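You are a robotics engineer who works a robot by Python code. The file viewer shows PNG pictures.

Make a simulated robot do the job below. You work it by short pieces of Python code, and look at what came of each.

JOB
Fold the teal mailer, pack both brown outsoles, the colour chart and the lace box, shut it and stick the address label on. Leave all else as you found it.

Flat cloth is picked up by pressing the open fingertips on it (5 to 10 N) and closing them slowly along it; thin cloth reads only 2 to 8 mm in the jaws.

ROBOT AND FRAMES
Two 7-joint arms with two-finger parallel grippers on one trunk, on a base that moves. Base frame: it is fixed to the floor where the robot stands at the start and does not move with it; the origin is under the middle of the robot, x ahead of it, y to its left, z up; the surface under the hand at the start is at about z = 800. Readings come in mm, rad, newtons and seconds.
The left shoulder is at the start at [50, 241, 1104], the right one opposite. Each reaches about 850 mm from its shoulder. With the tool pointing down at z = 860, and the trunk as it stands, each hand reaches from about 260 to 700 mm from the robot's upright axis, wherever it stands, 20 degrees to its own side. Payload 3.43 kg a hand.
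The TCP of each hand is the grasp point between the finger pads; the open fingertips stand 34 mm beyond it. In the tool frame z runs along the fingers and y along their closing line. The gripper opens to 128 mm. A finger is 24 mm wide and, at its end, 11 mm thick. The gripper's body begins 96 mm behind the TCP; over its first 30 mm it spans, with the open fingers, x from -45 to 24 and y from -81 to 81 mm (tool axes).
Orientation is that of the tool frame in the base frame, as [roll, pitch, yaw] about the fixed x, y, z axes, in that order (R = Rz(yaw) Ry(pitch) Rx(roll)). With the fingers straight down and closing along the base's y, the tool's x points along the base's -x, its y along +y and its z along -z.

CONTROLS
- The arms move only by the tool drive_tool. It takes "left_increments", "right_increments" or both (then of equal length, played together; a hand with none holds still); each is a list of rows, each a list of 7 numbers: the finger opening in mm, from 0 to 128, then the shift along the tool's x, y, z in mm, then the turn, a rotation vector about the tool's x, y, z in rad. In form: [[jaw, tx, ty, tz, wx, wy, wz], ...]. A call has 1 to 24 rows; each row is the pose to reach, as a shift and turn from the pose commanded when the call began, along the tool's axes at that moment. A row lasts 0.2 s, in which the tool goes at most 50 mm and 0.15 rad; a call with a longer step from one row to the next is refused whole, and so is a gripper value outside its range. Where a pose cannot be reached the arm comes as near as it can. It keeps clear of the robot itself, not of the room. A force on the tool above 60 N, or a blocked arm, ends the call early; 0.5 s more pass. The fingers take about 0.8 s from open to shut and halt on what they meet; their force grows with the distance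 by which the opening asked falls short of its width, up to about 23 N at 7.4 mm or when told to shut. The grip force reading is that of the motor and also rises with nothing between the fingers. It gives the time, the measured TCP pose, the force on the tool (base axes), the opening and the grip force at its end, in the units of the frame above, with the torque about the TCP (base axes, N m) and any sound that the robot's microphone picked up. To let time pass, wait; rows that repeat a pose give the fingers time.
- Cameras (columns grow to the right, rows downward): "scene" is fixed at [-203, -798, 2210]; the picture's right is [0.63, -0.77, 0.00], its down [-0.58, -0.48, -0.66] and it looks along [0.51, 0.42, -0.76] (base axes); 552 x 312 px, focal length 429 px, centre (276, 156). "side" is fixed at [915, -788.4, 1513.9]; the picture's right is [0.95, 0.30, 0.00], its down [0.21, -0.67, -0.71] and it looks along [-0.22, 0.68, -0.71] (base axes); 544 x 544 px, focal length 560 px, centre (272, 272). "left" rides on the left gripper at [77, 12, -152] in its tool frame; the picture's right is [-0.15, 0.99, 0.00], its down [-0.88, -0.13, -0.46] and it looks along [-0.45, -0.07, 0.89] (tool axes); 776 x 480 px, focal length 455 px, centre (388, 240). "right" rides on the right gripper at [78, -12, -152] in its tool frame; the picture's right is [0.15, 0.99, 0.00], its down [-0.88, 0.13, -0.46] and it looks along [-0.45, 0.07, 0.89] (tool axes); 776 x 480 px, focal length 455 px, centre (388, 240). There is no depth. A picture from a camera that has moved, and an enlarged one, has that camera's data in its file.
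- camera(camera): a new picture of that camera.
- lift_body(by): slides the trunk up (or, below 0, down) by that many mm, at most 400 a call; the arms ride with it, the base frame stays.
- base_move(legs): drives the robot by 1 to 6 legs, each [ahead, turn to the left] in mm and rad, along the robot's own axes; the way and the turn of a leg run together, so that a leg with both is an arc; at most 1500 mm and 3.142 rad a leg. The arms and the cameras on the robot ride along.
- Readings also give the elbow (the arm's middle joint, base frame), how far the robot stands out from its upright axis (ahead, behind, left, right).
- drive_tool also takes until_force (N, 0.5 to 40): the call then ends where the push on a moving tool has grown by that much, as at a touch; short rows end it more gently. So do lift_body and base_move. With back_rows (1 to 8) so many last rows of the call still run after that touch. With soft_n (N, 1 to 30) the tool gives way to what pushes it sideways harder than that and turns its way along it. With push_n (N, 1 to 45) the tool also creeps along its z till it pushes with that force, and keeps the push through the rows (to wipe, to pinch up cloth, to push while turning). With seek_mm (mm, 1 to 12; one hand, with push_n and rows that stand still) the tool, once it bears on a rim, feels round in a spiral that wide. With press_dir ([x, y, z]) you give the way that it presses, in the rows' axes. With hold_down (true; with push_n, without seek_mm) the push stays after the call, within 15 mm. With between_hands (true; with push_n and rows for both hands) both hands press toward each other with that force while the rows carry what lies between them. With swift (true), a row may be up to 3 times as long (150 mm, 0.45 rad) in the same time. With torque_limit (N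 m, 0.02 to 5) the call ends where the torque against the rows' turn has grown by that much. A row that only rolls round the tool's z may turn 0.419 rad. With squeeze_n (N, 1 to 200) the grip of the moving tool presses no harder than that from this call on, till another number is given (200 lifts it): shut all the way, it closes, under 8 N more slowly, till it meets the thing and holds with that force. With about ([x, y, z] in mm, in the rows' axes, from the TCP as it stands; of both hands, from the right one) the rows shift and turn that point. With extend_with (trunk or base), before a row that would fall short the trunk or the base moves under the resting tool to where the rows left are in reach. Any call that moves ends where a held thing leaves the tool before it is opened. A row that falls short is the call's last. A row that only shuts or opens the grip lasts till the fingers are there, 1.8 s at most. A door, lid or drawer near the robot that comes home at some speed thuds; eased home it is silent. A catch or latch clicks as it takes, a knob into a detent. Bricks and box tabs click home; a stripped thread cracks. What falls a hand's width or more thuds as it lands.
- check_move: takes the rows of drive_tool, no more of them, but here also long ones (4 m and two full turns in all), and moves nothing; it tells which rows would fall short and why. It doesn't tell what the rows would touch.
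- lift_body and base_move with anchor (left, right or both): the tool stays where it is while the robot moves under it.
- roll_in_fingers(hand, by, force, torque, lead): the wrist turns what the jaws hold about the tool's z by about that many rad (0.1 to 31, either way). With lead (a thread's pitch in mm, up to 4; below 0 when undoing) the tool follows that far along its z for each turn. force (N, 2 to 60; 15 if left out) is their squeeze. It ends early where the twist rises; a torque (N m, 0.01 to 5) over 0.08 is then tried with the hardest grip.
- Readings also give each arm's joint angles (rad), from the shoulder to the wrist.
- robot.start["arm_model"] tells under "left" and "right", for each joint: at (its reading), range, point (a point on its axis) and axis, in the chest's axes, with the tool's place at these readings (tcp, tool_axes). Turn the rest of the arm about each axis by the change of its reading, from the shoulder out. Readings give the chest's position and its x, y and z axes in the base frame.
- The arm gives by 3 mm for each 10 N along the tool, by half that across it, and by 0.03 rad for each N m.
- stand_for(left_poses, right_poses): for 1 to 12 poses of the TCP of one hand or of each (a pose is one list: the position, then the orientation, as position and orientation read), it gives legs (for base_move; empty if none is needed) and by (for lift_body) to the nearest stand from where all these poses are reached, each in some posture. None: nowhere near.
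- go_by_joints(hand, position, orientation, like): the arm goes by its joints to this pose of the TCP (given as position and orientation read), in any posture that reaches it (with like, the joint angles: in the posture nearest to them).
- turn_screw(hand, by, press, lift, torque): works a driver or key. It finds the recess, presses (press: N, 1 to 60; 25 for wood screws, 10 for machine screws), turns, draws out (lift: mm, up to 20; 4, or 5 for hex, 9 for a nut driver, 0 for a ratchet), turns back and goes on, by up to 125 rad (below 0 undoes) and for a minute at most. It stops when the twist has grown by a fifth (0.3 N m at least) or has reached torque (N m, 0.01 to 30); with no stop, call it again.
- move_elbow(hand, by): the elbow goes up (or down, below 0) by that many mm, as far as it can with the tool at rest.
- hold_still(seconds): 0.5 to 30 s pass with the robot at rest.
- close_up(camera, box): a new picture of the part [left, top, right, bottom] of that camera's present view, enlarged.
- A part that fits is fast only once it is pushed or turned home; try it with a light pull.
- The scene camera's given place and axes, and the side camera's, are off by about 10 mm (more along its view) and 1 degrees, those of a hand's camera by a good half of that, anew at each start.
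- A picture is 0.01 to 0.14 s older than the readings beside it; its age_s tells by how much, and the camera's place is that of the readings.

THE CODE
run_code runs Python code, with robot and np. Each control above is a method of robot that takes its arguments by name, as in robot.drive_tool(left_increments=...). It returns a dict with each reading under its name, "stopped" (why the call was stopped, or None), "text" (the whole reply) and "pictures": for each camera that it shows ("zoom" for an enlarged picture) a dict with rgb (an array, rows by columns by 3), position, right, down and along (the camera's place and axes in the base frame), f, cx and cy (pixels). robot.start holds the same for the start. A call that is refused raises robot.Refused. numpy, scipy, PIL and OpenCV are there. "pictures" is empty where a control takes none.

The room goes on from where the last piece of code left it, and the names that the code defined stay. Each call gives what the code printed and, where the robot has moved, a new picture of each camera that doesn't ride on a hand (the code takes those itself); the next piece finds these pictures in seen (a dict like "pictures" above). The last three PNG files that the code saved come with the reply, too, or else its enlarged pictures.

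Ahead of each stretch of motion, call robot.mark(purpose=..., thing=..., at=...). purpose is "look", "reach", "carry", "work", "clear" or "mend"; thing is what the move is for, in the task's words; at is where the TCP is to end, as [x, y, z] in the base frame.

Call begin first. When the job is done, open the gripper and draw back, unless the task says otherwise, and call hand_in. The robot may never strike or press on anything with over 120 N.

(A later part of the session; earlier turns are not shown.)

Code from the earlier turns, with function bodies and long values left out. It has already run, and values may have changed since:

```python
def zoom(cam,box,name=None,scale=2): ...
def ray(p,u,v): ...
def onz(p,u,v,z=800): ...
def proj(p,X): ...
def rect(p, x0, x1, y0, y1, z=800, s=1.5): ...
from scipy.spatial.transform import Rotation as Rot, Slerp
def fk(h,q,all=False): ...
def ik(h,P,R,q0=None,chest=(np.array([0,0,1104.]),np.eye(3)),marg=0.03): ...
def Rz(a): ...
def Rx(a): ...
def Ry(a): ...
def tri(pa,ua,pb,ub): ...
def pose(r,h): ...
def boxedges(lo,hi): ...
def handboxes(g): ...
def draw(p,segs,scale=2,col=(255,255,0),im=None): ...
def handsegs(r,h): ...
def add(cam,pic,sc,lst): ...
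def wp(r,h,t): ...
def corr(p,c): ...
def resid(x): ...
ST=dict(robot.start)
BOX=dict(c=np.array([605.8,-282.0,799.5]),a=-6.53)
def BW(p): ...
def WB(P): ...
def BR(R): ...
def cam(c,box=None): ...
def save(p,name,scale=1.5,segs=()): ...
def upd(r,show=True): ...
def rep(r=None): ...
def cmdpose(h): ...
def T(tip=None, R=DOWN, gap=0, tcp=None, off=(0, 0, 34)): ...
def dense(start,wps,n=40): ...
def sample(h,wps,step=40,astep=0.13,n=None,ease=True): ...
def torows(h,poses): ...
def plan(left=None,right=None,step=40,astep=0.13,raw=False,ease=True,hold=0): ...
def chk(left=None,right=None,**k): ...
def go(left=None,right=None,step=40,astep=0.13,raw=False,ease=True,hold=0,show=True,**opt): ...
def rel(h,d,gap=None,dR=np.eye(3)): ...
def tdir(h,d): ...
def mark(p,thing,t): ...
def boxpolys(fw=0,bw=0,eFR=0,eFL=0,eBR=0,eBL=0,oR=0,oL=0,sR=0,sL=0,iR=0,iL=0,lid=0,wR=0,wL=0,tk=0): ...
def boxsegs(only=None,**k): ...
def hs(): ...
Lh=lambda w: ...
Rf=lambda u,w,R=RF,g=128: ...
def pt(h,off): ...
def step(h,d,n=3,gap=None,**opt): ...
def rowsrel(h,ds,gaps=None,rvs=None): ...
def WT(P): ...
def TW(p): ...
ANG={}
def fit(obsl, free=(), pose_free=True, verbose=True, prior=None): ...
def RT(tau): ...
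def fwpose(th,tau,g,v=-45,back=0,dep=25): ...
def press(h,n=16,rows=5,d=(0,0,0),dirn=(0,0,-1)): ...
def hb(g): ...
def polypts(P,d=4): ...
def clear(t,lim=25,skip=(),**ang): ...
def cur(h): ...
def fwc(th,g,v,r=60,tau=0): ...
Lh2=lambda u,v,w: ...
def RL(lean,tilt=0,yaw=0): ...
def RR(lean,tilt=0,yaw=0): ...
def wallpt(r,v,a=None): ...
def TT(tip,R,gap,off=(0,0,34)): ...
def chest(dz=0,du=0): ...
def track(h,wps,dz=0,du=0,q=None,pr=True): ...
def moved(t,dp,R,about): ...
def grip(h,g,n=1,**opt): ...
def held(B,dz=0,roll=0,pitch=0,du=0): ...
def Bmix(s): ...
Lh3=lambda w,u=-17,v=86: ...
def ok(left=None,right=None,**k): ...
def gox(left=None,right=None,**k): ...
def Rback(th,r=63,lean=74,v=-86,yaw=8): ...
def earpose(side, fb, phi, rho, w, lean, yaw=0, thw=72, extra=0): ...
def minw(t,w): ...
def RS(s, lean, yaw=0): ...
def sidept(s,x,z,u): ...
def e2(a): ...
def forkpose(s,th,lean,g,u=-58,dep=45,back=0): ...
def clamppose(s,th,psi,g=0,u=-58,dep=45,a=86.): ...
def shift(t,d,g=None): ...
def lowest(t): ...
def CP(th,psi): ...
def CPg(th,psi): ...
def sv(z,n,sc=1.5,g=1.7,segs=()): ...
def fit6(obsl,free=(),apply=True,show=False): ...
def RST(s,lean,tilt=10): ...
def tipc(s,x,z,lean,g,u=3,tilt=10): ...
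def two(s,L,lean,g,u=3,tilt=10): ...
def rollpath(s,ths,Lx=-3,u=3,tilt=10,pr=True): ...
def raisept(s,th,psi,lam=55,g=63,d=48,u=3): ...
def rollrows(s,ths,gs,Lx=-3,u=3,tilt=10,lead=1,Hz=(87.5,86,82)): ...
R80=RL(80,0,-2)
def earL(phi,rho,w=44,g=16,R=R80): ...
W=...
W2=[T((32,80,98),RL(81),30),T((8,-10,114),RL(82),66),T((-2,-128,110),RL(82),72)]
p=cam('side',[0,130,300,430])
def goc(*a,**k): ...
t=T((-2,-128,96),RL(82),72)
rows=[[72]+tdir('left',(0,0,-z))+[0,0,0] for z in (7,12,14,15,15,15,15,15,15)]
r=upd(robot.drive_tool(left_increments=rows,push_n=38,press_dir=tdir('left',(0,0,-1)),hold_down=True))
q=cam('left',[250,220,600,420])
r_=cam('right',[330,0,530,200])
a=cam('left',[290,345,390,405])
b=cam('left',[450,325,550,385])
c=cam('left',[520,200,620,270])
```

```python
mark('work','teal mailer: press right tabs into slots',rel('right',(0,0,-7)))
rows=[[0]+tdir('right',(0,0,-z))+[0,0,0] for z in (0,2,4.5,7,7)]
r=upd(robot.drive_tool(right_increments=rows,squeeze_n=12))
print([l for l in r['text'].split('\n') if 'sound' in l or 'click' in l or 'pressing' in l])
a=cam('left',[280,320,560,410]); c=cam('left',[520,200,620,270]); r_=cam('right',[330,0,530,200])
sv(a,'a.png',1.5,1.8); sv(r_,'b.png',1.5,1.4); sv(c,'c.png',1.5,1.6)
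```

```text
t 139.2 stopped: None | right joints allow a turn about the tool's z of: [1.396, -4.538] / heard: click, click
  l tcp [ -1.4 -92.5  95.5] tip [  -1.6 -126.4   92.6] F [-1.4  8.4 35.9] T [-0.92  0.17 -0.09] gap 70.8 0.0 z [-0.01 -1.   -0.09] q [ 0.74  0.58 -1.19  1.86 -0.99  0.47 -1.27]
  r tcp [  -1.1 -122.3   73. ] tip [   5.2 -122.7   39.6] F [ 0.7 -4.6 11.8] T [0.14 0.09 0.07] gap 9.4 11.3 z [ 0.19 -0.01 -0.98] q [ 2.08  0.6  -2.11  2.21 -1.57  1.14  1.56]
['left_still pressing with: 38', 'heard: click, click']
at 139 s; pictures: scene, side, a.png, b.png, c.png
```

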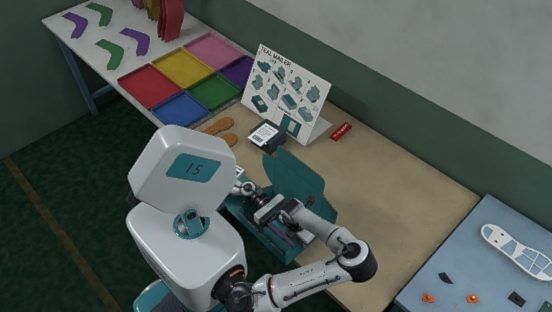

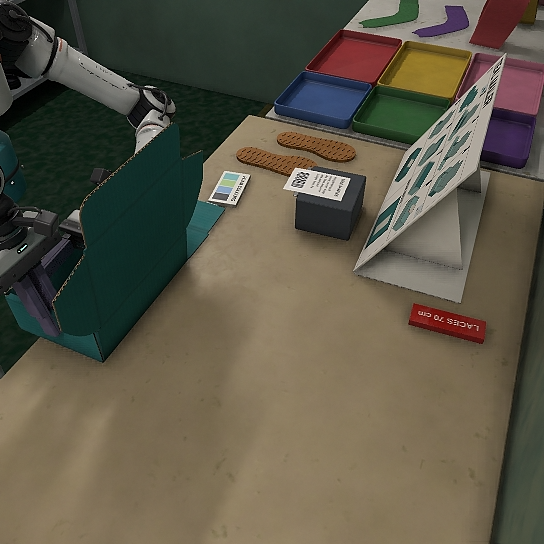

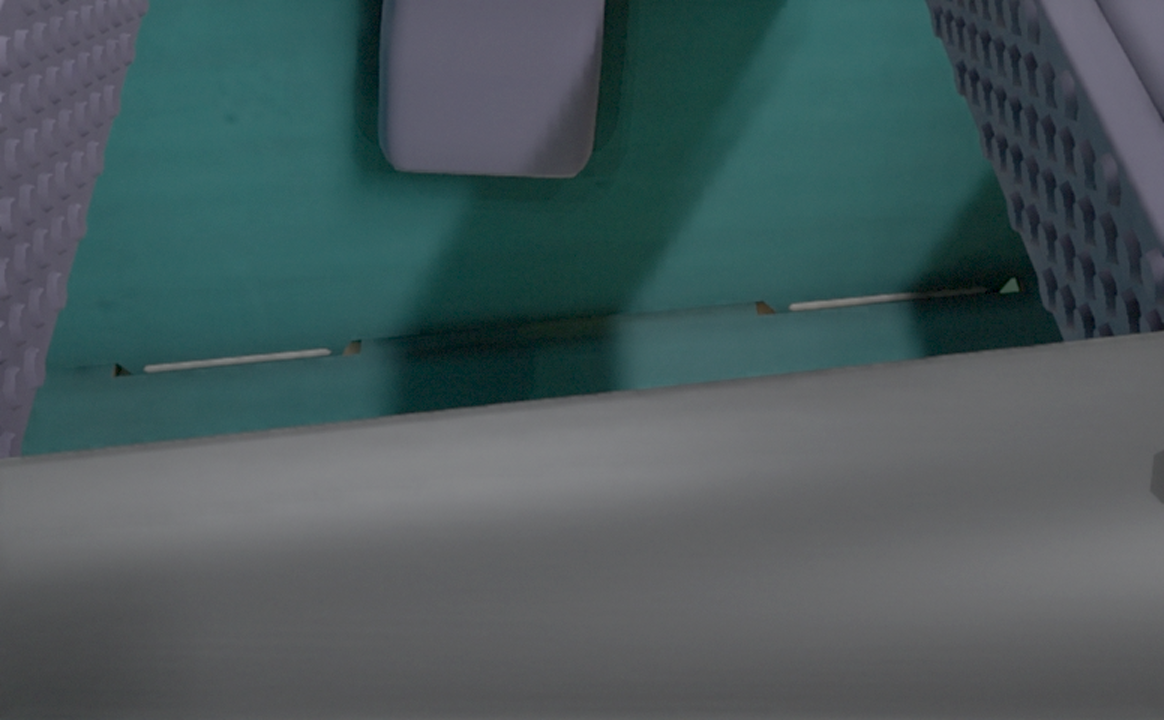

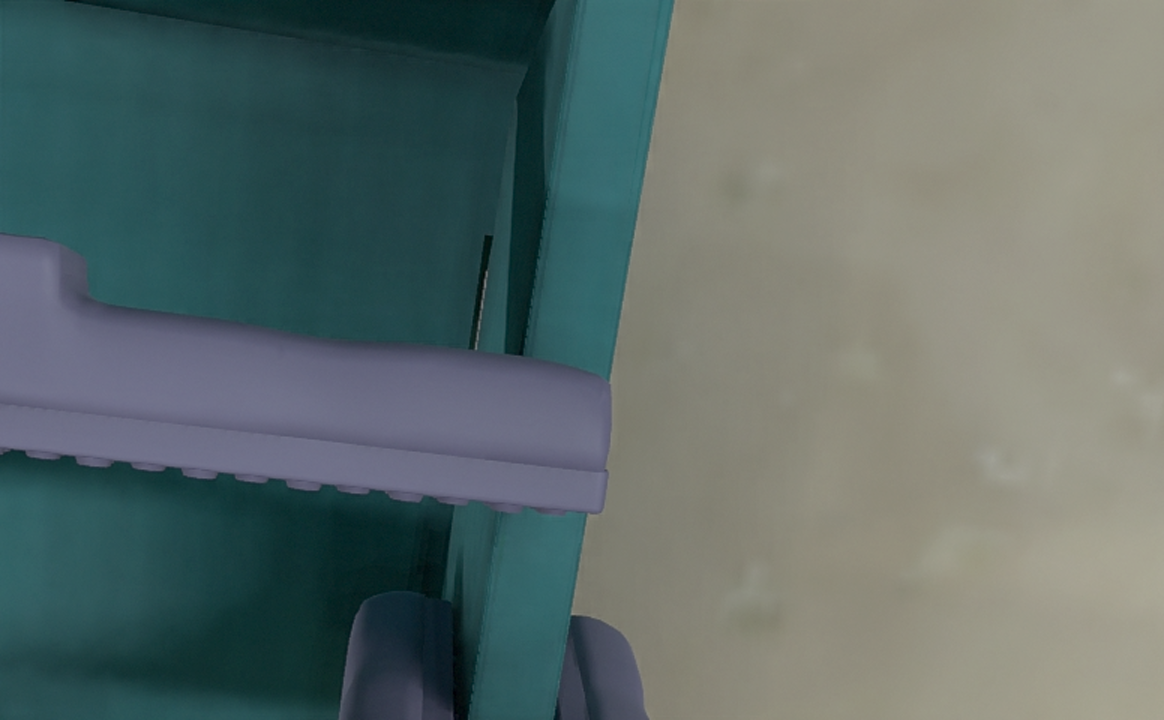

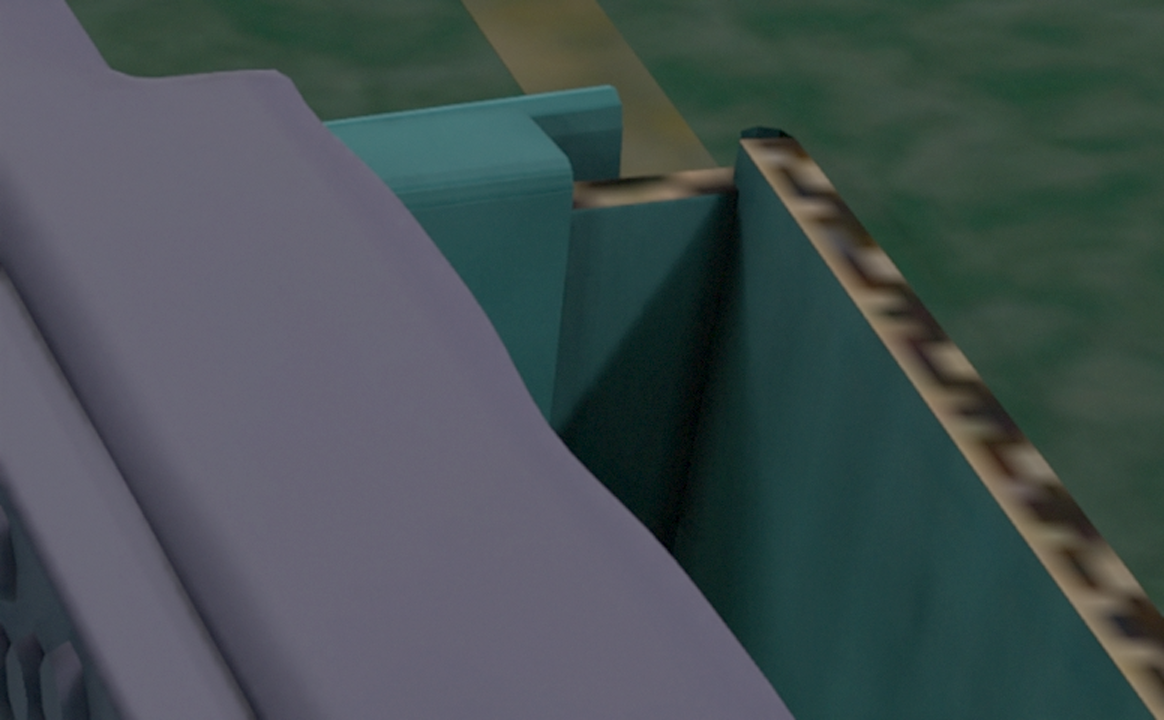

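```python
ANG.update(sR=90,iR=90,fw=86,bw=86)
WL=[T((-2,-126,116),RL(82),72),T((0,20,116),RL(82),60),T((0,150,102),RL(81),50),T((0,176,80),RL(80),50),T((0,178,46),RL(80),50)]
pl=plan(left=WL,step=40)['left']; n=len(pl); print(n)
P,R=pose(ST,'right'); Rr=BR(RST(-1,0,10))
tgt=T((5,-122.7,15),RST(-1,0,10),0)
c0=cmdpose('right')
pr=[]
for i in range(n):
    f=np.clip((i-3)/3,0,1); g=0 if i<2 or i>=7 else 20
    pr.append((c0[0]+(tgt[0]-c0[0])*f,c0[1]@Rot.from_rotvec(Rot.from_matrix(c0[1].T@tgt[1]).as_rotvec()*f).as_matrix(),g))
mark('reach','teal mailer: left ears',WL[-1])
r=goc(left=pl,right=pr,raw=True,squeeze_n=200)
q=cam('left'); p=cam('side',[0,130,300,430]); r_=cam('right',[330,0,530,200])
sv(q,'b.png',1.5,1.5,boxsegs(['eBL','eFL','oL'],**ANG)); sv(p,'a.png',2,1.3); sv(r_,'c.png',1,1.4)
```

```text
11
t 143.1 stopped: None | left joints allow a turn about the tool's z of: [1.571, -5.061] / right joints allow a turn about the tool's z of: [1.396, -4.538]
  l tcp [ -1.5 215.1  51.4] tip [ -1.4 182.   43.6] F [-0.2 -0.4  0.1] T [0. 0. 0.] gap 49.7 0.0 z [ 0.   -0.97 -0.23] q [ 0.43  1.25 -0.84  1.73 -0.46  1.1  -1.82]
  r tcp [  -1.3 -123.4   47.4] tip [   4.6 -123.3   13.9] F [ 0.3 -0.4  2.4] T [ 0.02 -0.04 -0.07] gap 9.3 22.6 z [ 0.17  0.   -0.98] q [ 2.02  0.6  -2.14  2.21 -1.63  1.1   1.56]
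at 143 s; pictures: scene, side, b.png, a.png, c.png
```

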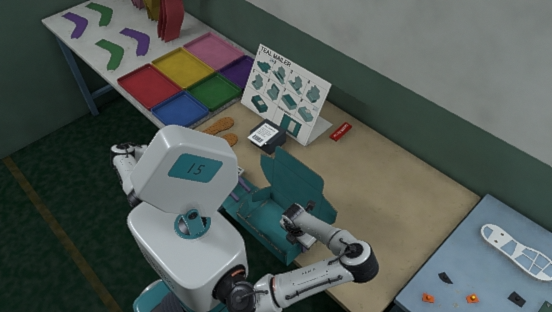

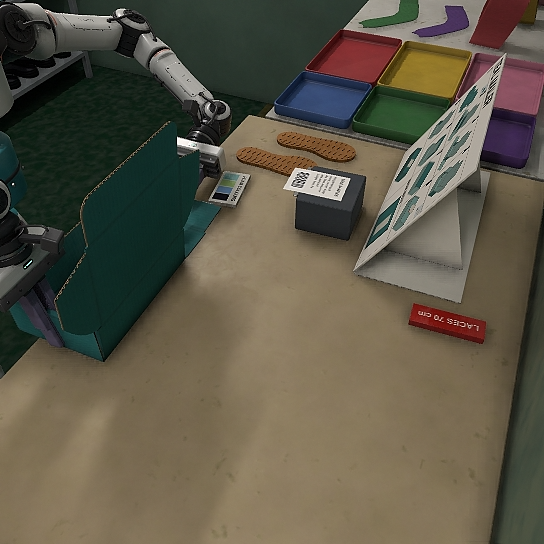

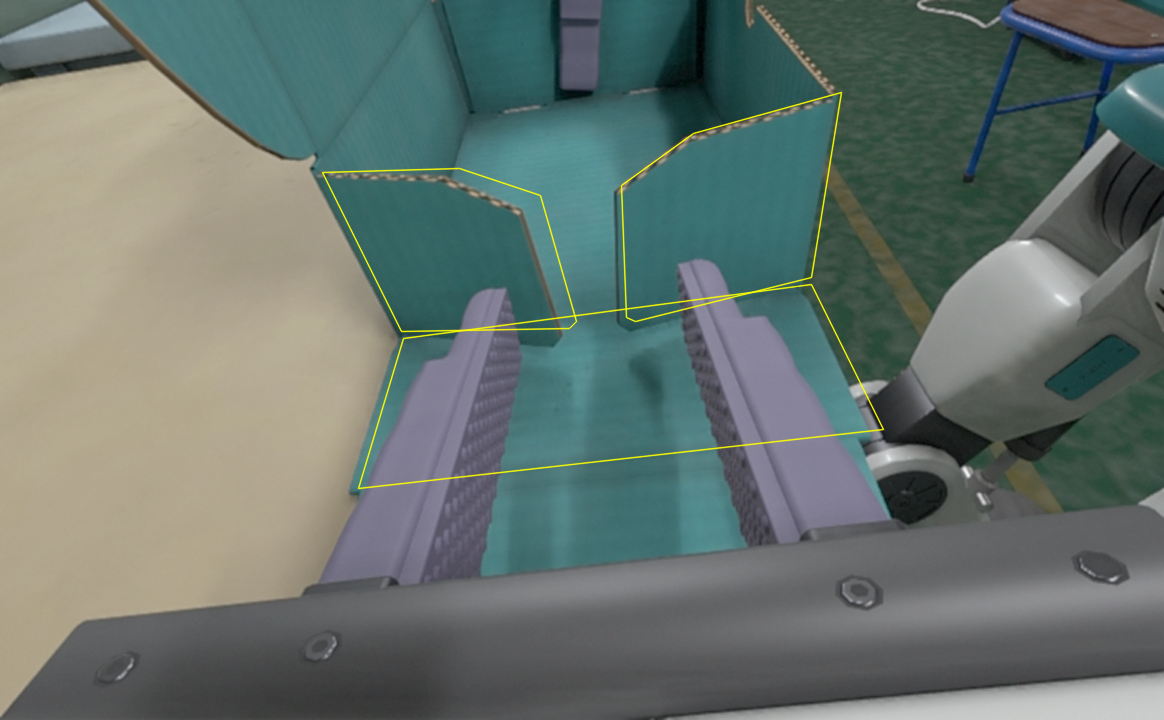

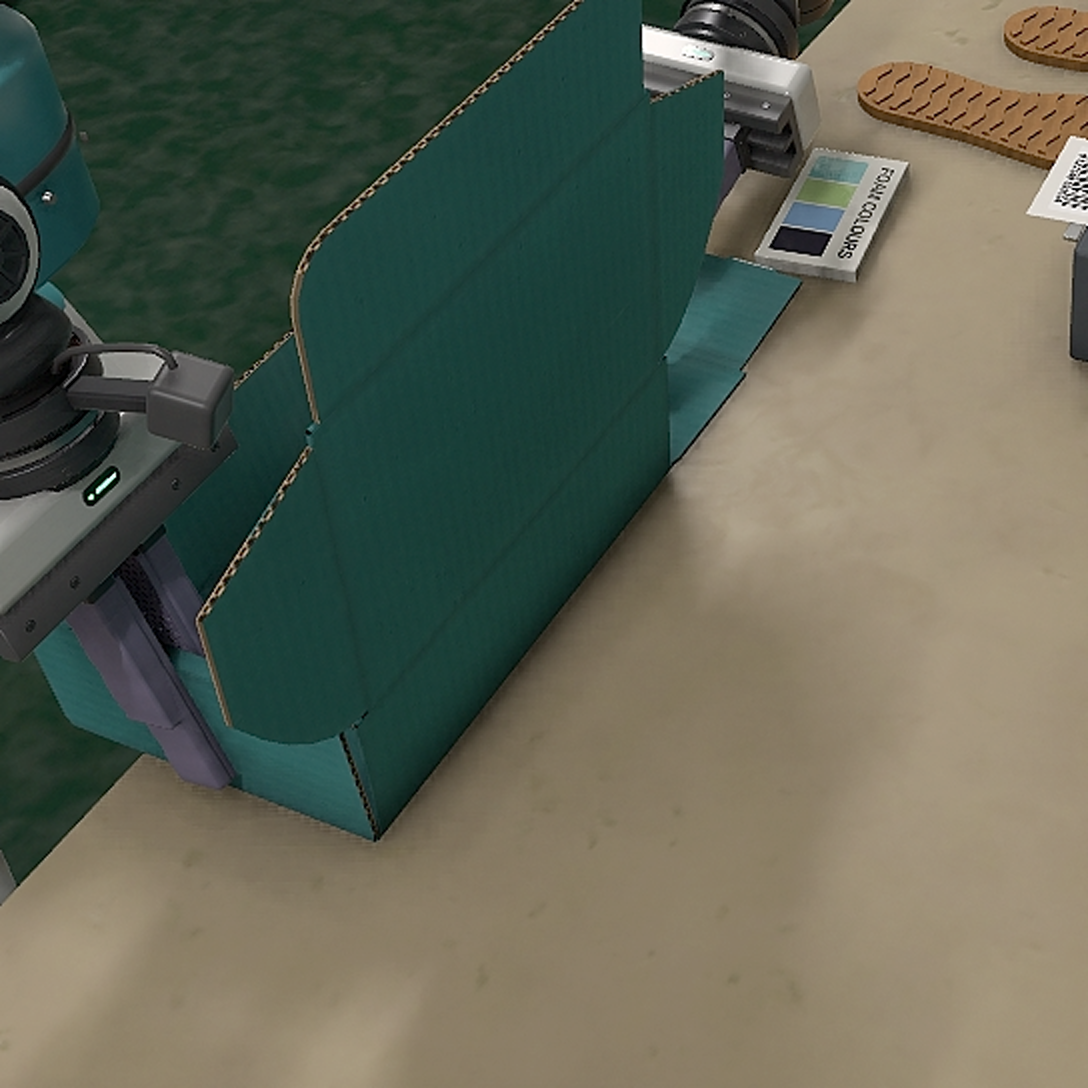

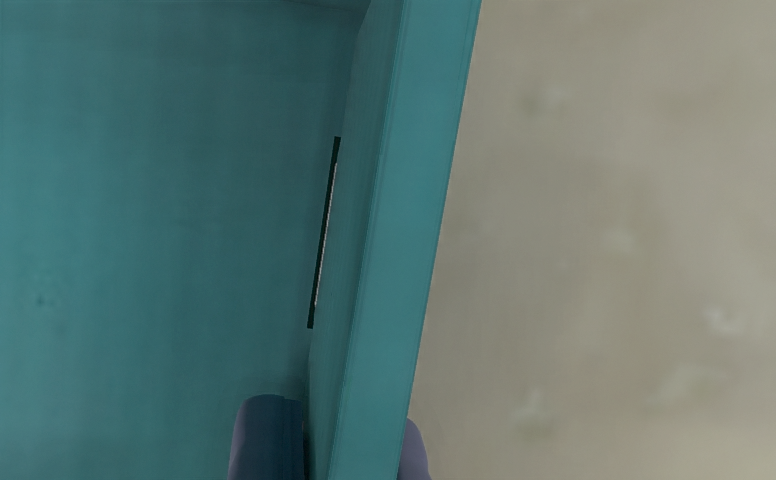

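```python
ANG['eBL']=66
fit6([(p,2,[((313,432),'tuck',0),((201,619),'wR',4),((377,838),'base',1),((722,71),'wL',4),((72,725),'base',0),((801,283),'iL',2),((746,374),'oL',2)]),
 (q,1.5,[((836,96),'eFL',5),((693,138),'eFL',4),((618,192),'eFL',3),((620,320),'eFL',2),((318,176),'eBL',5),((447,180),'eBL',4),((522,212),'eBL',3),((560,335),'eBL',2),((400,336),'base',2),((808,287),'base',3),((350,493),'oL',2)])],free=['fw','bw','eFL','eBL','lid'])
rep()
R80=RL(80)
W=[T((0,150,45),R80,50),T((0,125,45),R80,50),T((0,102,45),R80,52),T((0,88,45),R80,66),T((0,79,45),R80,84),T((0,74,45),R80,102),T((0,72,45),R80,118)]
for t in W:
    g=t[2]; tip=WB(t[0]+34*t[1][:,2]); a=90+np.degrees(np.arctan2(124.8-tip[1]+1.5,85.5-g/2-11-1.5)); print(g,round(a),clear(t,8,eFL=a,eBL=a))
for v in (126,285,420): print('table edge at box u',WB(TW((-206.5,WT(BW((0,v,0)))[1],0))).round(1))
```

```text
box [ 442.1 -236.6] yaw -5.82 table [-167.8   26.5    0. ] dz,roll,pitch [-1.1  0.  -0.1] {'fw': 85.2, 'bw': 85.8, 'eFL': 72.1, 'eBL': 69.1, 'lid': -2.1} res 2.1 0.83
t 143.1 stopped: None | left joints allow a turn about the tool's z of: [1.571, -5.061] / right joints allow a turn about the tool's z of: [1.396, -4.538]
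  l tcp [ -4.9 215.1  51.4] tip [ -4.6 182.   43.6] F [-0.2 -0.4  0.1] T [0. 0. 0.] gap 49.7 0.0 z [ 0.01 -0.97 -0.23] q [ 0.43  1.25 -0.84  1.73 -0.46  1.1  -1.82]
  r tcp [  -1.5 -123.4   47.4] tip [   4.4 -123.2   13.9] F [ 0.3 -0.4  2.4] T [ 0.02 -0.04 -0.07] gap 9.3 22.6 z [ 0.17  0.   -0.98] q [ 2.02  0.6  -2.14  2.21 -1.63  1.1   1.56]
50 64 [(-3.5, 'eBL', 'f2'), (-3.2, 'eFL', 'f1')]
50 92 [(-0.2, 'eBL', 'f2'), (0.1, 'eFL', 'f1')]
52 117 [(1.2, 'eBL', 'f2'), (1.6, 'eFL', 'f1')]
66 134 [(1.4, 'eBL', 'f2'), (1.7, 'eFL', 'f1')]
84 147 [(1.8, 'eBL', 'f2'), (2.3, 'eFL', 'f1')]
102 157 [(2.1, 'eBL', 'f2'), (2.5, 'eFL', 'f1')]
118 166 [(2.0, 'eBL', 'f2'), (2.3, 'eFL', 'f1'), (6.8, 'eBL', 'r2'), (7.3, 'eFL', 'r1')]
table edge at box u [-37.1 126.5   0. ]
table edge at box u [-35.2 285.4   0. ]
table edge at box u [-33.5 420.4   0. ]
at 143 s; pictures: none, as the robot has not moved
```

```python
mark('work','teal mailer: crease both left ears',W[-1])
pl=[T((-2,166,45),RL(78.5),50)]+W
gl=[t[2] for t in pl][1:]+[118]
pl=[(t[0],t[1],g) for t,g in zip(pl,gl)]+[pl[-1]]
goc(left=pl,raw=True)
q=cam('left'); sv(q,'a.png',1,1.5)
W=[T((0,140,47),R80,110),T((0,186,52),R80,70)]
mark('clear','teal mailer: left ears',W[-1])
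goc(left=W,step=30)
q=cam('left'); sv(q,'b.png',1.5,1.5,boxsegs(['eBL','eFL','oL'],**dict(ANG,eFL=83,eBL=83)))
```

```text
t 145.1 stopped: None | left joints allow a turn about the tool's z of: [1.745, -5.585]
  l tcp [ -0.1 105.5  52.1] tip [ 0.1 71.9 46.5] F [-0.3  0.6  0.2] T [ 0.03  0.03 -0.02] gap 117.3 0.1 z [ 0.01 -0.99 -0.17] q [ 0.52  1.04 -0.94  1.83 -0.6   0.87 -1.69]
  r tcp [  -1.6 -123.7   47.4] tip [   4.3 -123.5   13.9] F [ 2.5 -0.9  2.6] T [-0.02  0.05 -0.08] gap 9.3 23.4 z [ 0.17  0.   -0.98] q [ 2.02  0.6  -2.14  2.21 -1.63  1.11  1.56]
t 146.6 stopped: None | left joints allow a turn about the tool's z of: [1.571, -5.061]
  l tcp [  1.4 219.9  58.3] tip [  1.3 186.4  52.3] F [-0.8 -0.2 -0.3] T [0.01 0.01 0.01] gap 70.0 0.2 z [-0.   -0.98 -0.18] q [ 0.43  1.22 -0.82  1.67 -0.43  1.17 -1.84]
  r tcp [  -1.6 -123.3   47.4] tip [   4.3 -123.1   13.9] F [ 0.2 -0.7  4.3] T [0.09 0.23 0.07] gap 9.3 23.2 z [ 0.17  0.   -0.98] q [ 2.02  0.6  -2.14  2.21 -1.63  1.1   1.56]
at 147 s; pictures: scene, side, a.png, b.png
```

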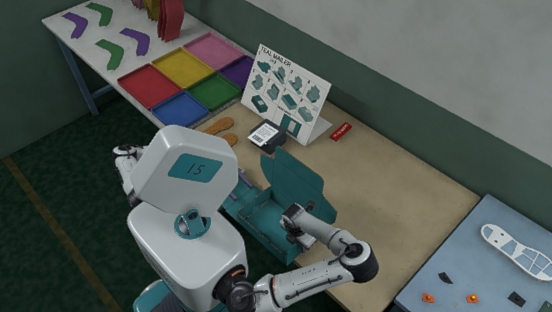

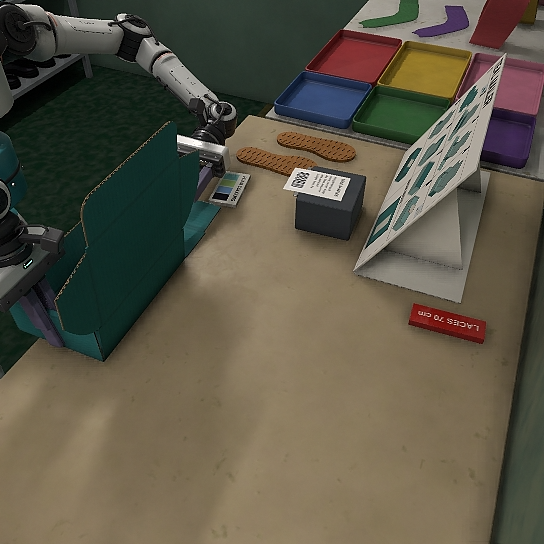

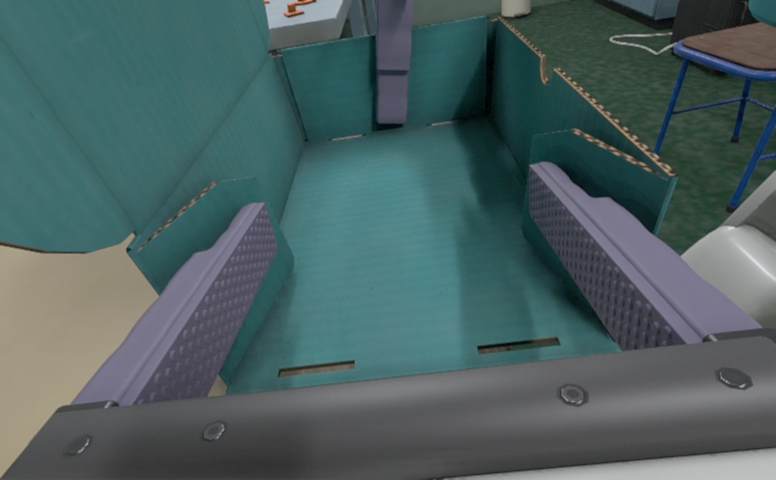

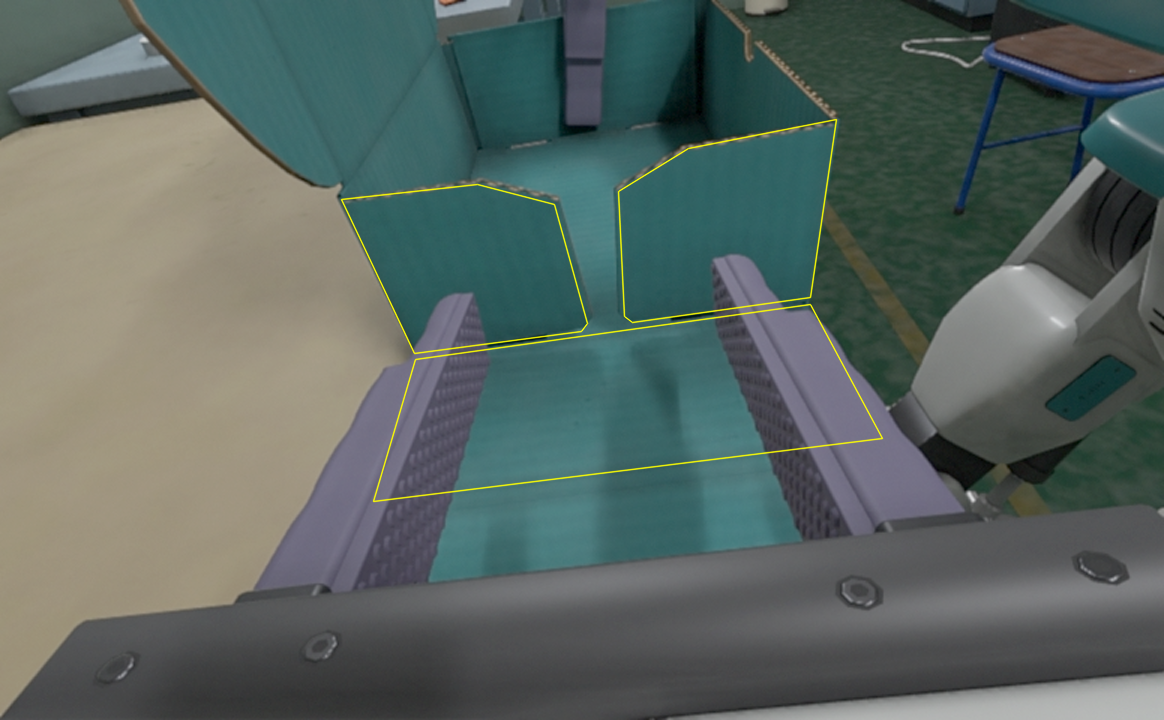

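```python
ANG.update(eFL=85,eBL=85)
def upf(s,U,lam,g,u,tilt): return T(sidept(s,U[0],U[1],u),RST(s,lam,tilt),g,off=(0,s*g/2,34))
def liftpt(th,lam,g,u,tilt,r=137,back=0):
    a=np.radians(180-lam-th); off=2.5+max(0,11*np.sin(a))+(162.5-r)*max(0,-np.cos(a)/max(np.sin(a),.3))+back
    return upf(1,np.array([0,1.5])+r*e2(th)+off*e2(th-90),lam,g,u,tilt)
t0=liftpt(0,63,0,-58,12,back=5)
tb=(t0[0]-t0[1][:,2]*42,t0[1],0)
Rm=Rot.from_matrix(RL(80)); Re=Rot.from_matrix(RST(1,63,12)); mid=lambda f:(Rm*Rot.from_rotvec((Rm.inv()*Re).as_rotvec()*f)).as_matrix()
AP=[T((-28,262,56),mid(.5),30),T((-60,305,22),mid(.92),0),tb,t0]
LF=[liftpt(th,lam,g,u,ti) for th,lam,g,u,ti in((0,63,0,-58,12),(10,65,0,-58,12),(22,67,14,-57,10),(34,69,30,-57,8),(46,70,46,-56,6),(60,70,60,-56,4),(75,70,66,-55,2),(88,70,66,-55,0))]
for t in AP: print(WB(t[0]+34*t[1][:,2]).round(1),clear(t,12),lowest(t))
for t,th in zip(LF,(0,10,22,34,46,60,75,88)): print(th,WB(t[0]+34*t[1][:,2]).round(1),clear(t,12,oL=th),lowest(t))
def rollL(ths,gs,Lx=-3,u=-55,lead=1,pr=False):
    out=[]
    for th,g in zip(ths,gs):
        H=np.array([np.interp(th,[100,140,180,215,250,270],[0,4.8,7,6.6,6.9,7]),np.interp(th,[100,140,180,215,250,270],[86.3,84.3,80.3,77,77,80])])
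        d=np.interp(th,[90,180,270],[52,50,49]); lam=np.interp(th,[90,112,135,205],[70,66,53,0])
        U=H+d*e2(th)+e2(th-90)*(np.interp(th,[220,270],[3,1.5])+max(0,11*np.sin(np.radians(180-lam-th))))
        gi=(U[0]-Lx)/np.cos(np.radians(lam))
        if pr: print(round(th),U.round(1),round(lam,1),'g ideal',round(gi,1),'g',g,'L',(U-g*np.array([np.cos(np.radians(lam)),np.sin(np.radians(lam))])).round(1))
        out.append(upf(1,U,lam,g,u,0))
    gl=list(gs[lead:])+[gs[-1]]*lead
    return [(t[0],t[1],g) for t,g in zip(out,gl)]
thsL=np.arange(100,271,10); gsL=[66,66,69,69,69,69,69,66,66,63,59,55,50,44,37,29,21,12]
RLp=rollL(thsL,gsL,pr=True)
chk(left=AP+LF+RLp[::3])
track('left',AP+LF[::2]+RLp[::4]+RLp[-1:])
```

```text
[-28. 262.  56.] [] {}
[-60. 305.  22.] [] {'f2': 12.2}
[-66.7 299.6 -10.1] [(8.1, 'iL', 'f1')] {}
[-58.  263.  -28.8] [(1.8, 'iL', 'r1'), (5.9, 'iL', 'f1')] {'f1': 10.8, 'f2': 10.8}
0 [-58.  263.  -23.8] [(1.4, 'iL', 'f1'), (3.8, 'iL', 'r1')] {'f1': 10.8, 'f2': 10.8}
10 [-58.  264.4   5.6] [(2.5, 'iL', 'f1'), (8.3, 'iL', 'r1')] {'f1': 10.8, 'f2': 10.9}
22 [-57.  261.   33.4] [(2.6, 'iL', 'f1')] {}
34 [-57.  252.3  53.1] [(2.2, 'iL', 'f1')] {}
46 [-56.  237.9  69.8] [(2.5, 'iL', 'f1')] {}
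60 [-56.  214.2  86.5] [(2.3, 'iL', 'f1')] {}
75 [-55.  181.3 100.5] [(2.4, 'iL', 'f1')] {}
88 [-55.  148.7 107.2] [(2.6, 'iL', 'f1')] {}
100 [  3.8 138.2] 68.2 g ideal 18.3 g 66 L [-20.7  76.9]
110 [ 15.4 135.5] 66.4 g ideal 45.8 g 66 L [-11.1  75. ]
120 [ 25.5 131.3] 61.5 g ideal 59.6 g 69 L [-7.5 70.6]
130 [ 34.2 125.9] 55.8 g ideal 66.1 g 69 L [-4.6 68.8]
140 [ 41.9 119.3] 49.2 g ideal 68.7 g 69 L [-3.2 67.1]
150 [ 47.7 111.2] 41.6 g ideal 67.9 g 69 L [-3.8 65.4]
160 [ 52.3 102.4] 34.1 g ideal 66.7 g 69 L [-4.9 63.7]
170 [55.4 93. ] 26.5 g ideal 65.2 g 66 L [-3.7 63.5]
180 [57.  83.3] 18.9 g ideal 63.4 g 66 L [-5.4 61.9]
190 [56.5 73.6] 11.4 g ideal 60.7 g 63 L [-5.2 61.2]
200 [54.6 64.2] 3.8 g ideal 57.7 g 59 L [-4.3 60.3]
210 [51.2 55.2] 0.0 g ideal 54.2 g 55 L [-3.8 55.2]
220 [46.5 47.4] 0.0 g ideal 49.5 g 50 L [-3.5 47.4]
230 [40.6 40.9] 0.0 g ideal 43.6 g 44 L [-3.4 40.9]
240 [33.6 35.5] 0.0 g ideal 36.6 g 37 L [-3.4 35.5]
250 [25.7 31.5] 0.0 g ideal 28.7 g 29 L [-3.3 31.5]
260 [17.3 30.4] 0.0 g ideal 20.3 g 21 L [-3.7 30.4]
270 [ 8.5 31. ] 0.0 g ideal 11.5 g 12 L [-3.5 31. ]
30 rows: every row is in reach
   l err 0.0 q [ 0.33  1.6  -0.93  1.8  -0.13  1.07 -1.38] elbow [-492.  584.  299.]
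   l err 0.0 q [ 0.2   1.77 -0.98  1.85 -0.06  1.   -0.91] elbow [-503.  581.  347.]
   l err 0.0 q [ 0.16  1.72 -0.98  1.84 -0.1   0.93 -0.82] elbow [-499.  583.  332.]
   l err 0.0 q [ 0.17  1.62 -0.96  1.89 -0.19  0.82 -0.74] elbow [-494.  584.  302.]
   l err 0.0 q [ 0.17  1.63 -0.96  1.9  -0.19  0.82 -0.74] elbow [-494.  584.  306.]
   l err 0.0 q [ 0.21  1.72 -0.92  1.94 -0.12  0.93 -0.67] elbow [-500.  583.  334.]
   l err 0.0 q [ 0.24  1.7  -0.83  1.97 -0.17  0.99 -0.52] elbow [-498.  583.  330.]
   l err 0.0 q [ 0.32  1.59 -0.72  2.09 -0.36  0.93 -0.21] elbow [-489.  584.  301.]
   l err 0.0 q [ 0.45  1.45 -0.73  2.17 -0.61  0.87  0.1 ] elbow [-470.  580.  263.]
   l err 0.0 q [ 0.77  1.26 -0.81  2.31 -1.21  1.02  0.83] elbow [-419.  565.  232.]
   l err 0.0 q [ 1.21  0.82 -1.07  2.31 -1.56  1.58  1.43] elbow [-291.  490.  231.]
   l err 0.0 q [ 1.33  0.54 -1.27  2.2  -1.64  1.83  1.62] elbow [-235.  421.  242.]
   l err 0.0 q [ 1.29  0.61 -1.29  2.23 -1.68  1.8   1.58] elbow [-246.  437.  235.]
   l err 0.0 q [ 1.29  0.62 -1.29  2.23 -1.68  1.8   1.57] elbow [-249.  442.  235.]
at 147 s; pictures: scene, side
```

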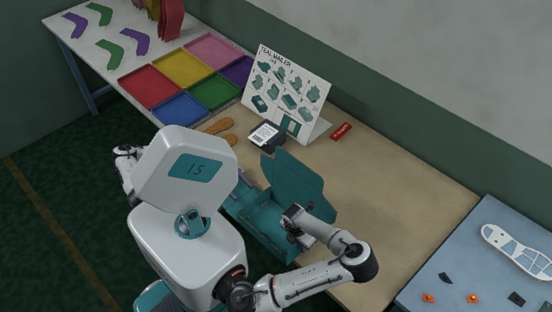

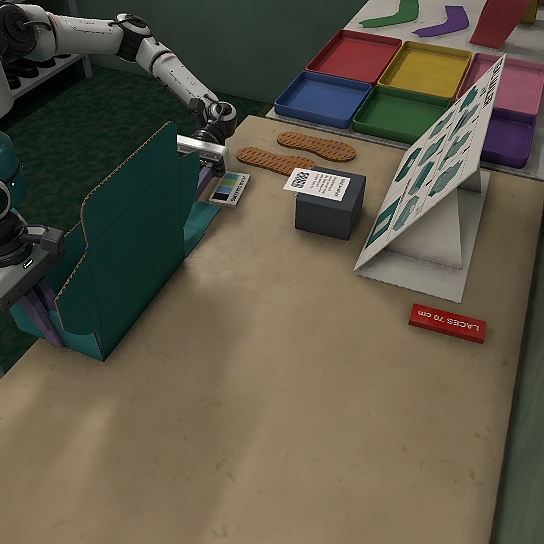

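```python
AP[1]=T((-62,310,22),mid(.92),0); AP[2]=shift(tb,(0,4,-2))
pl=plan(left=AP,step=30)['left']
for t in pl: print(WB(t[0]+34*t[1][:,2]).round(0),round(t[2]),clear(t,8),lowest(t))
assert all(min([9]+[c[0] for c in clear(t,8)])>0.5 and min([9]+list(lowest(t).values()))>5 for t in pl)
mark('reach','teal mailer: left side panel',AP[-1])
goc(left=pl,raw=True)
mark('work','teal mailer: left side wall up',LF[-1])
goc(left=LF,step=20)
q=cam('left'); p=cam('side',[0,130,300,430]); r_=cam('right')
sv(q,'b.png',1.5,1.5); sv(p,'a.png',2,1.3); sv(r_,'c.png',1,1.4)
```

```text
[ -2. 194.  53.] 66 [] {}
[ -6. 206.  54.] 59 [] {}
[-11. 218.  54.] 53 [] {}
[-16. 231.  55.] 46 [] {}
[-20. 243.  55.] 40 [] {}
[-25. 255.  56.] 34 [] {}
[-31. 266.  53.] 27 [] {}
[-37. 275.  47.] 22 [] {}
[-44. 284.  40.] 16 [] {}
[-50. 294.  34.] 10 [] {}
[-57. 303.  27.] 4 [] {'f2': 12.0}
[-63. 309.  15.] 0 [] {}
[-66. 302. -13.] 0 [] {}
[-61. 275. -24.] 0 [(6.9, 'iL', 'f1')] {'f1': 13.5, 'f2': 13.6}
[-58. 263. -29.] 0 [(1.8, 'iL', 'r1'), (5.9, 'iL', 'f1')] {'f1': 10.8, 'f2': 10.8}
t 149.9 stopped: None | left joints allow a turn about the tool's z of: [2.269, -3.665]
  l tcp [-65.  290.5 -15.5] tip [-58.  260.8 -30.5] F [-0.2  0.4  0.3] T [0.01 0.03 0.03] gap 0.0 17.9 z [ 0.2  -0.87 -0.44] q [ 0.11  1.61 -0.91  1.88 -0.2   0.82 -0.73]
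  r tcp [  -1.6 -123.4   47.4] tip [   4.3 -123.2   13.9] F [0.8 1.  0.7] T [ 0.03  0.09 -0.04] gap 9.3 22.8 z [ 0.17  0.   -0.98] q [ 2.02  0.6  -2.14  2.21 -1.63  1.1   1.56]
t 152.8 stopped: None | left joints allow a turn about the tool's z of: [3.491, -2.967]
  l tcp [-56.7 182.6 121. ] tip [-56.8 150.7 109.2] F [-0.1  0.5 -0.8] T [ 0.03 -0.01 -0.01] gap 66.3 0.0 z [-0.   -0.94 -0.35] q [ 0.27  1.48 -0.57  2.13 -0.53  0.92  0.  ]
  r tcp [  -1.2 -123.    47.4] tip [   4.7 -122.9   13.9] F [-0.1  0.9  2. ] T [ 0.06 -0.18  0.03] gap 9.3 22.7 z [ 0.17  0.   -0.98] q [ 2.02  0.6  -2.14  2.21 -1.63  1.1   1.55]
at 153 s; pictures: scene, side, b.png, a.png, c.png
```

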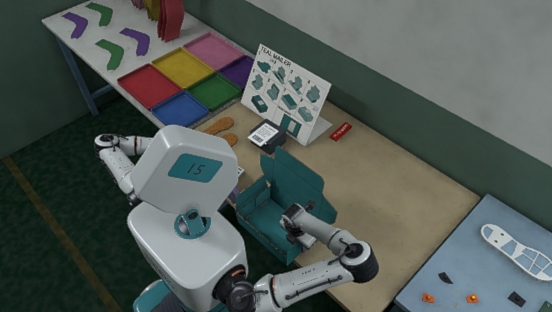

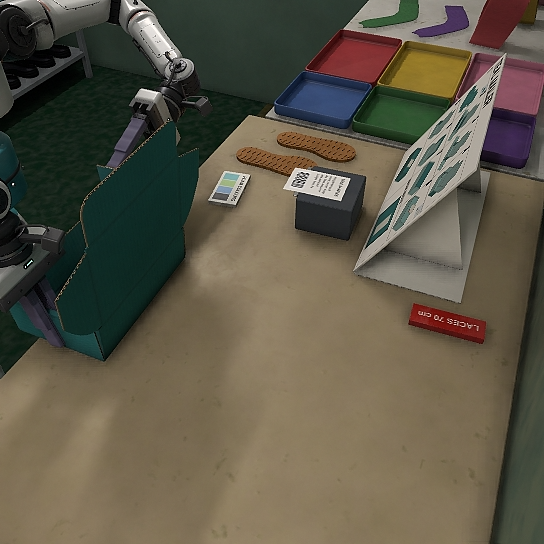

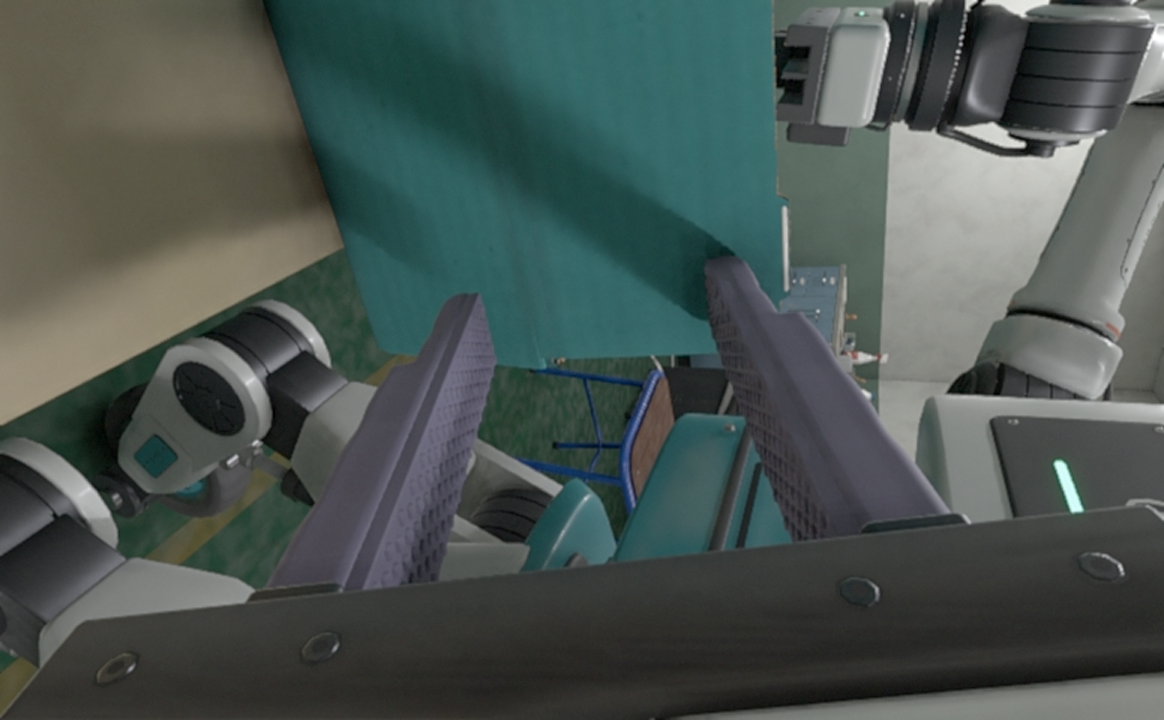

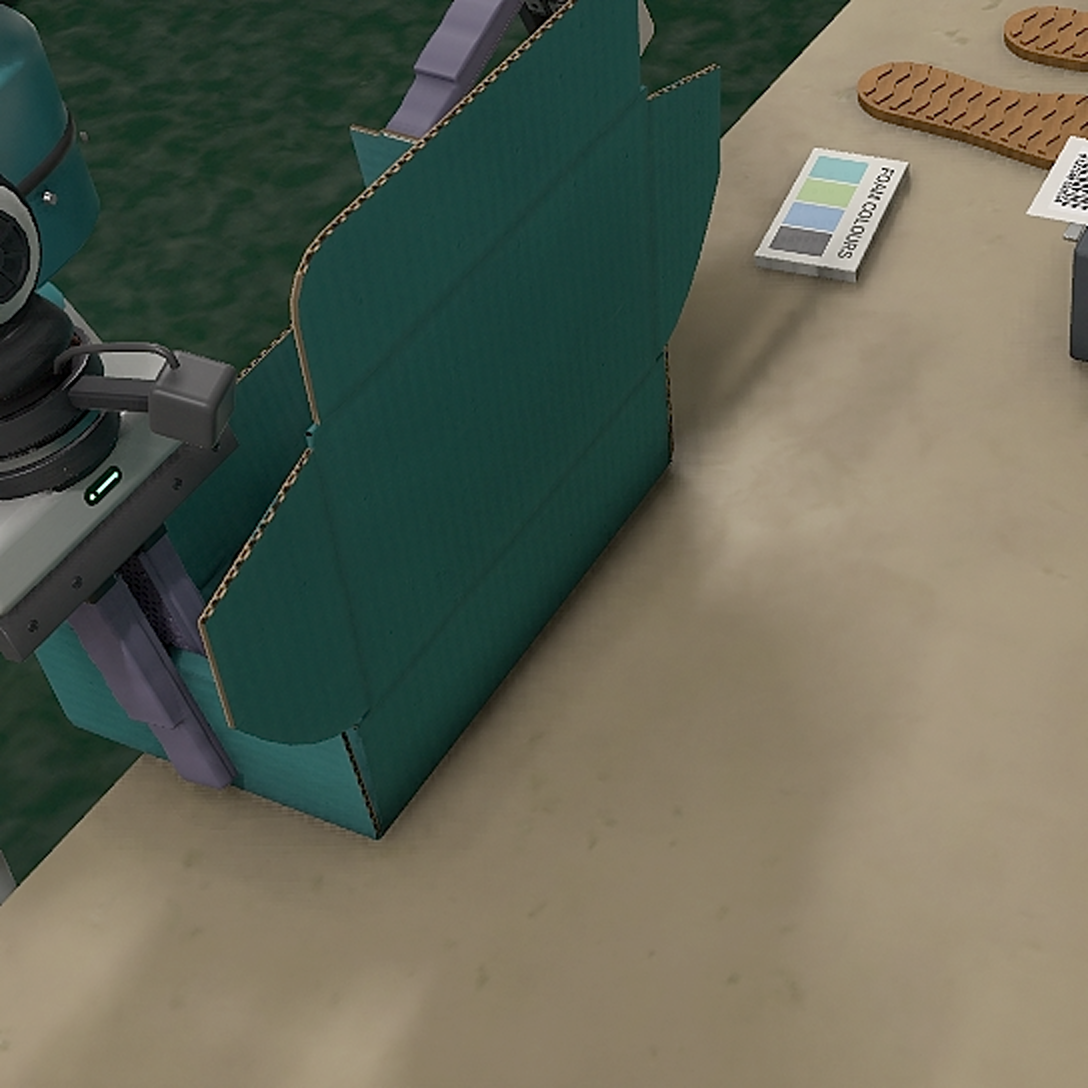

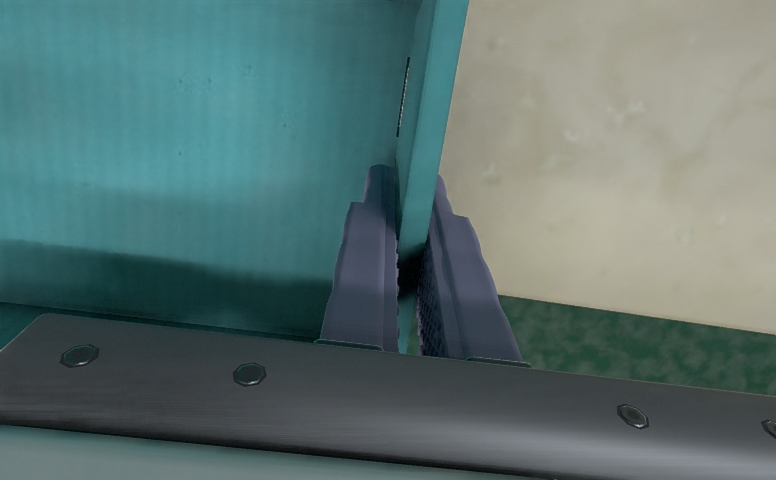

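```python
s_=cam('scene',[222,170,322,240]); sv(s_,'a.png',2,1.5)
ANG.update(oL=86)
fit6([(p,2,[((313,432),'tuck',0),((203,622),'wR',4),((380,836),'base',1),((719,66),'wL',4),((76,727),'base',0),((352,127),'iL',1),((672,461),'base',2)]),
 (q,1.5,[((383,351),'base',3),((543,367),'oL',1)])],free=['bw','oL','iL'],apply=False,show=True)
```

```text
box [ 441.2 -234.8] yaw -5.33 table [-168.9   28.2    0. ] dz,roll,pitch [-0.9  0.6 -0. ] {'bw': 85.9, 'oL': 80.1, 'iL': 15.4} res 3.1 1.25
side tuck 0 [ 1.5 -1.1]
side wR 4 [-0.4  2.2]
side base 1 [ 1.  -0.2]
side wL 4 [-1.8  0.7]
side base 0 [-0.5 -3.1]
side iL 1 [-1.3 -1.2]
side base 2 [-1.8 -0.2]
left base 3 [-1.4 -3. ]
left oL 1 [-1.3 -0.7]
at 153 s; pictures: a.png
```

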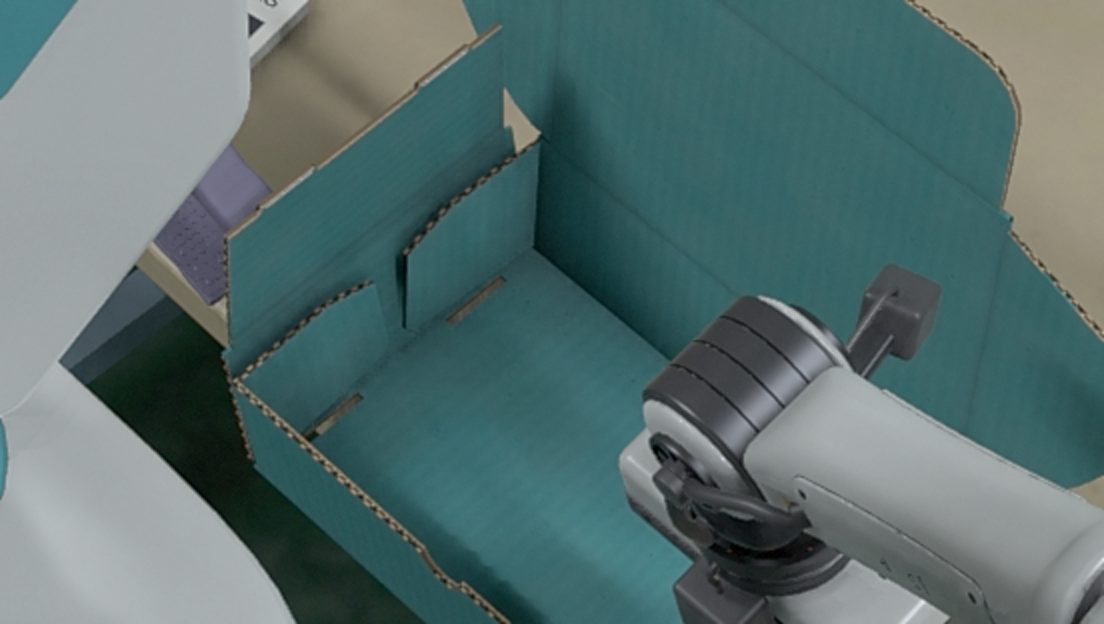

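```python
BOX['c']=np.array([441.6,-235.9,800]); BOX['a']=-5.5
W=rollL(thsL,gsL,u=-54)
W[-2]=shift(W[-2],(0,-.5,0)); W[-1]=shift(W[-1],(0,-1,0),0); W+=[W[-1]]
mark('work','teal mailer: roll left inner wall down',W[-1])
r=gox(left=W,raw=True)
ANG.update(oL=90,sL=90,iL=90,eFL=90,eBL=90)
q=cam('left'); s_=cam('scene',[222,170,322,240]); p=cam('side',[0,130,300,430])
sv(q,'b.png',1.5,1.5); sv(s_,'a.png',2,1.5); sv(p,'c.png',1.5,1.3)
```

```text
t 156.8 stopped: None | left joints allow a turn about the tool's z of: [4.538, -1.396]
  l tcp [-51.7 118.   70.1] tip [-51.4 117.4  36.1] F [ 0.6 -2.4 17.9] T [-0.49  0.11 -0.07] gap 17.5 18.0 z [ 0.01 -0.02 -1.  ] q [ 1.38  0.64 -1.37  2.23 -1.65  1.71  1.58]
  r tcp [  -1.9 -126.8   45.8] tip [   4.  -127.    12.3] F [ 0.5 -4.4  4.1] T [-0.13 -0.15  0.  ] gap 9.3 22.9 z [ 0.17 -0.01 -0.98] q [ 2.01  0.6  -2.14  2.21 -1.64  1.11  1.55]
at 157 s; pictures: scene, side, b.png, a.png, c.png
```

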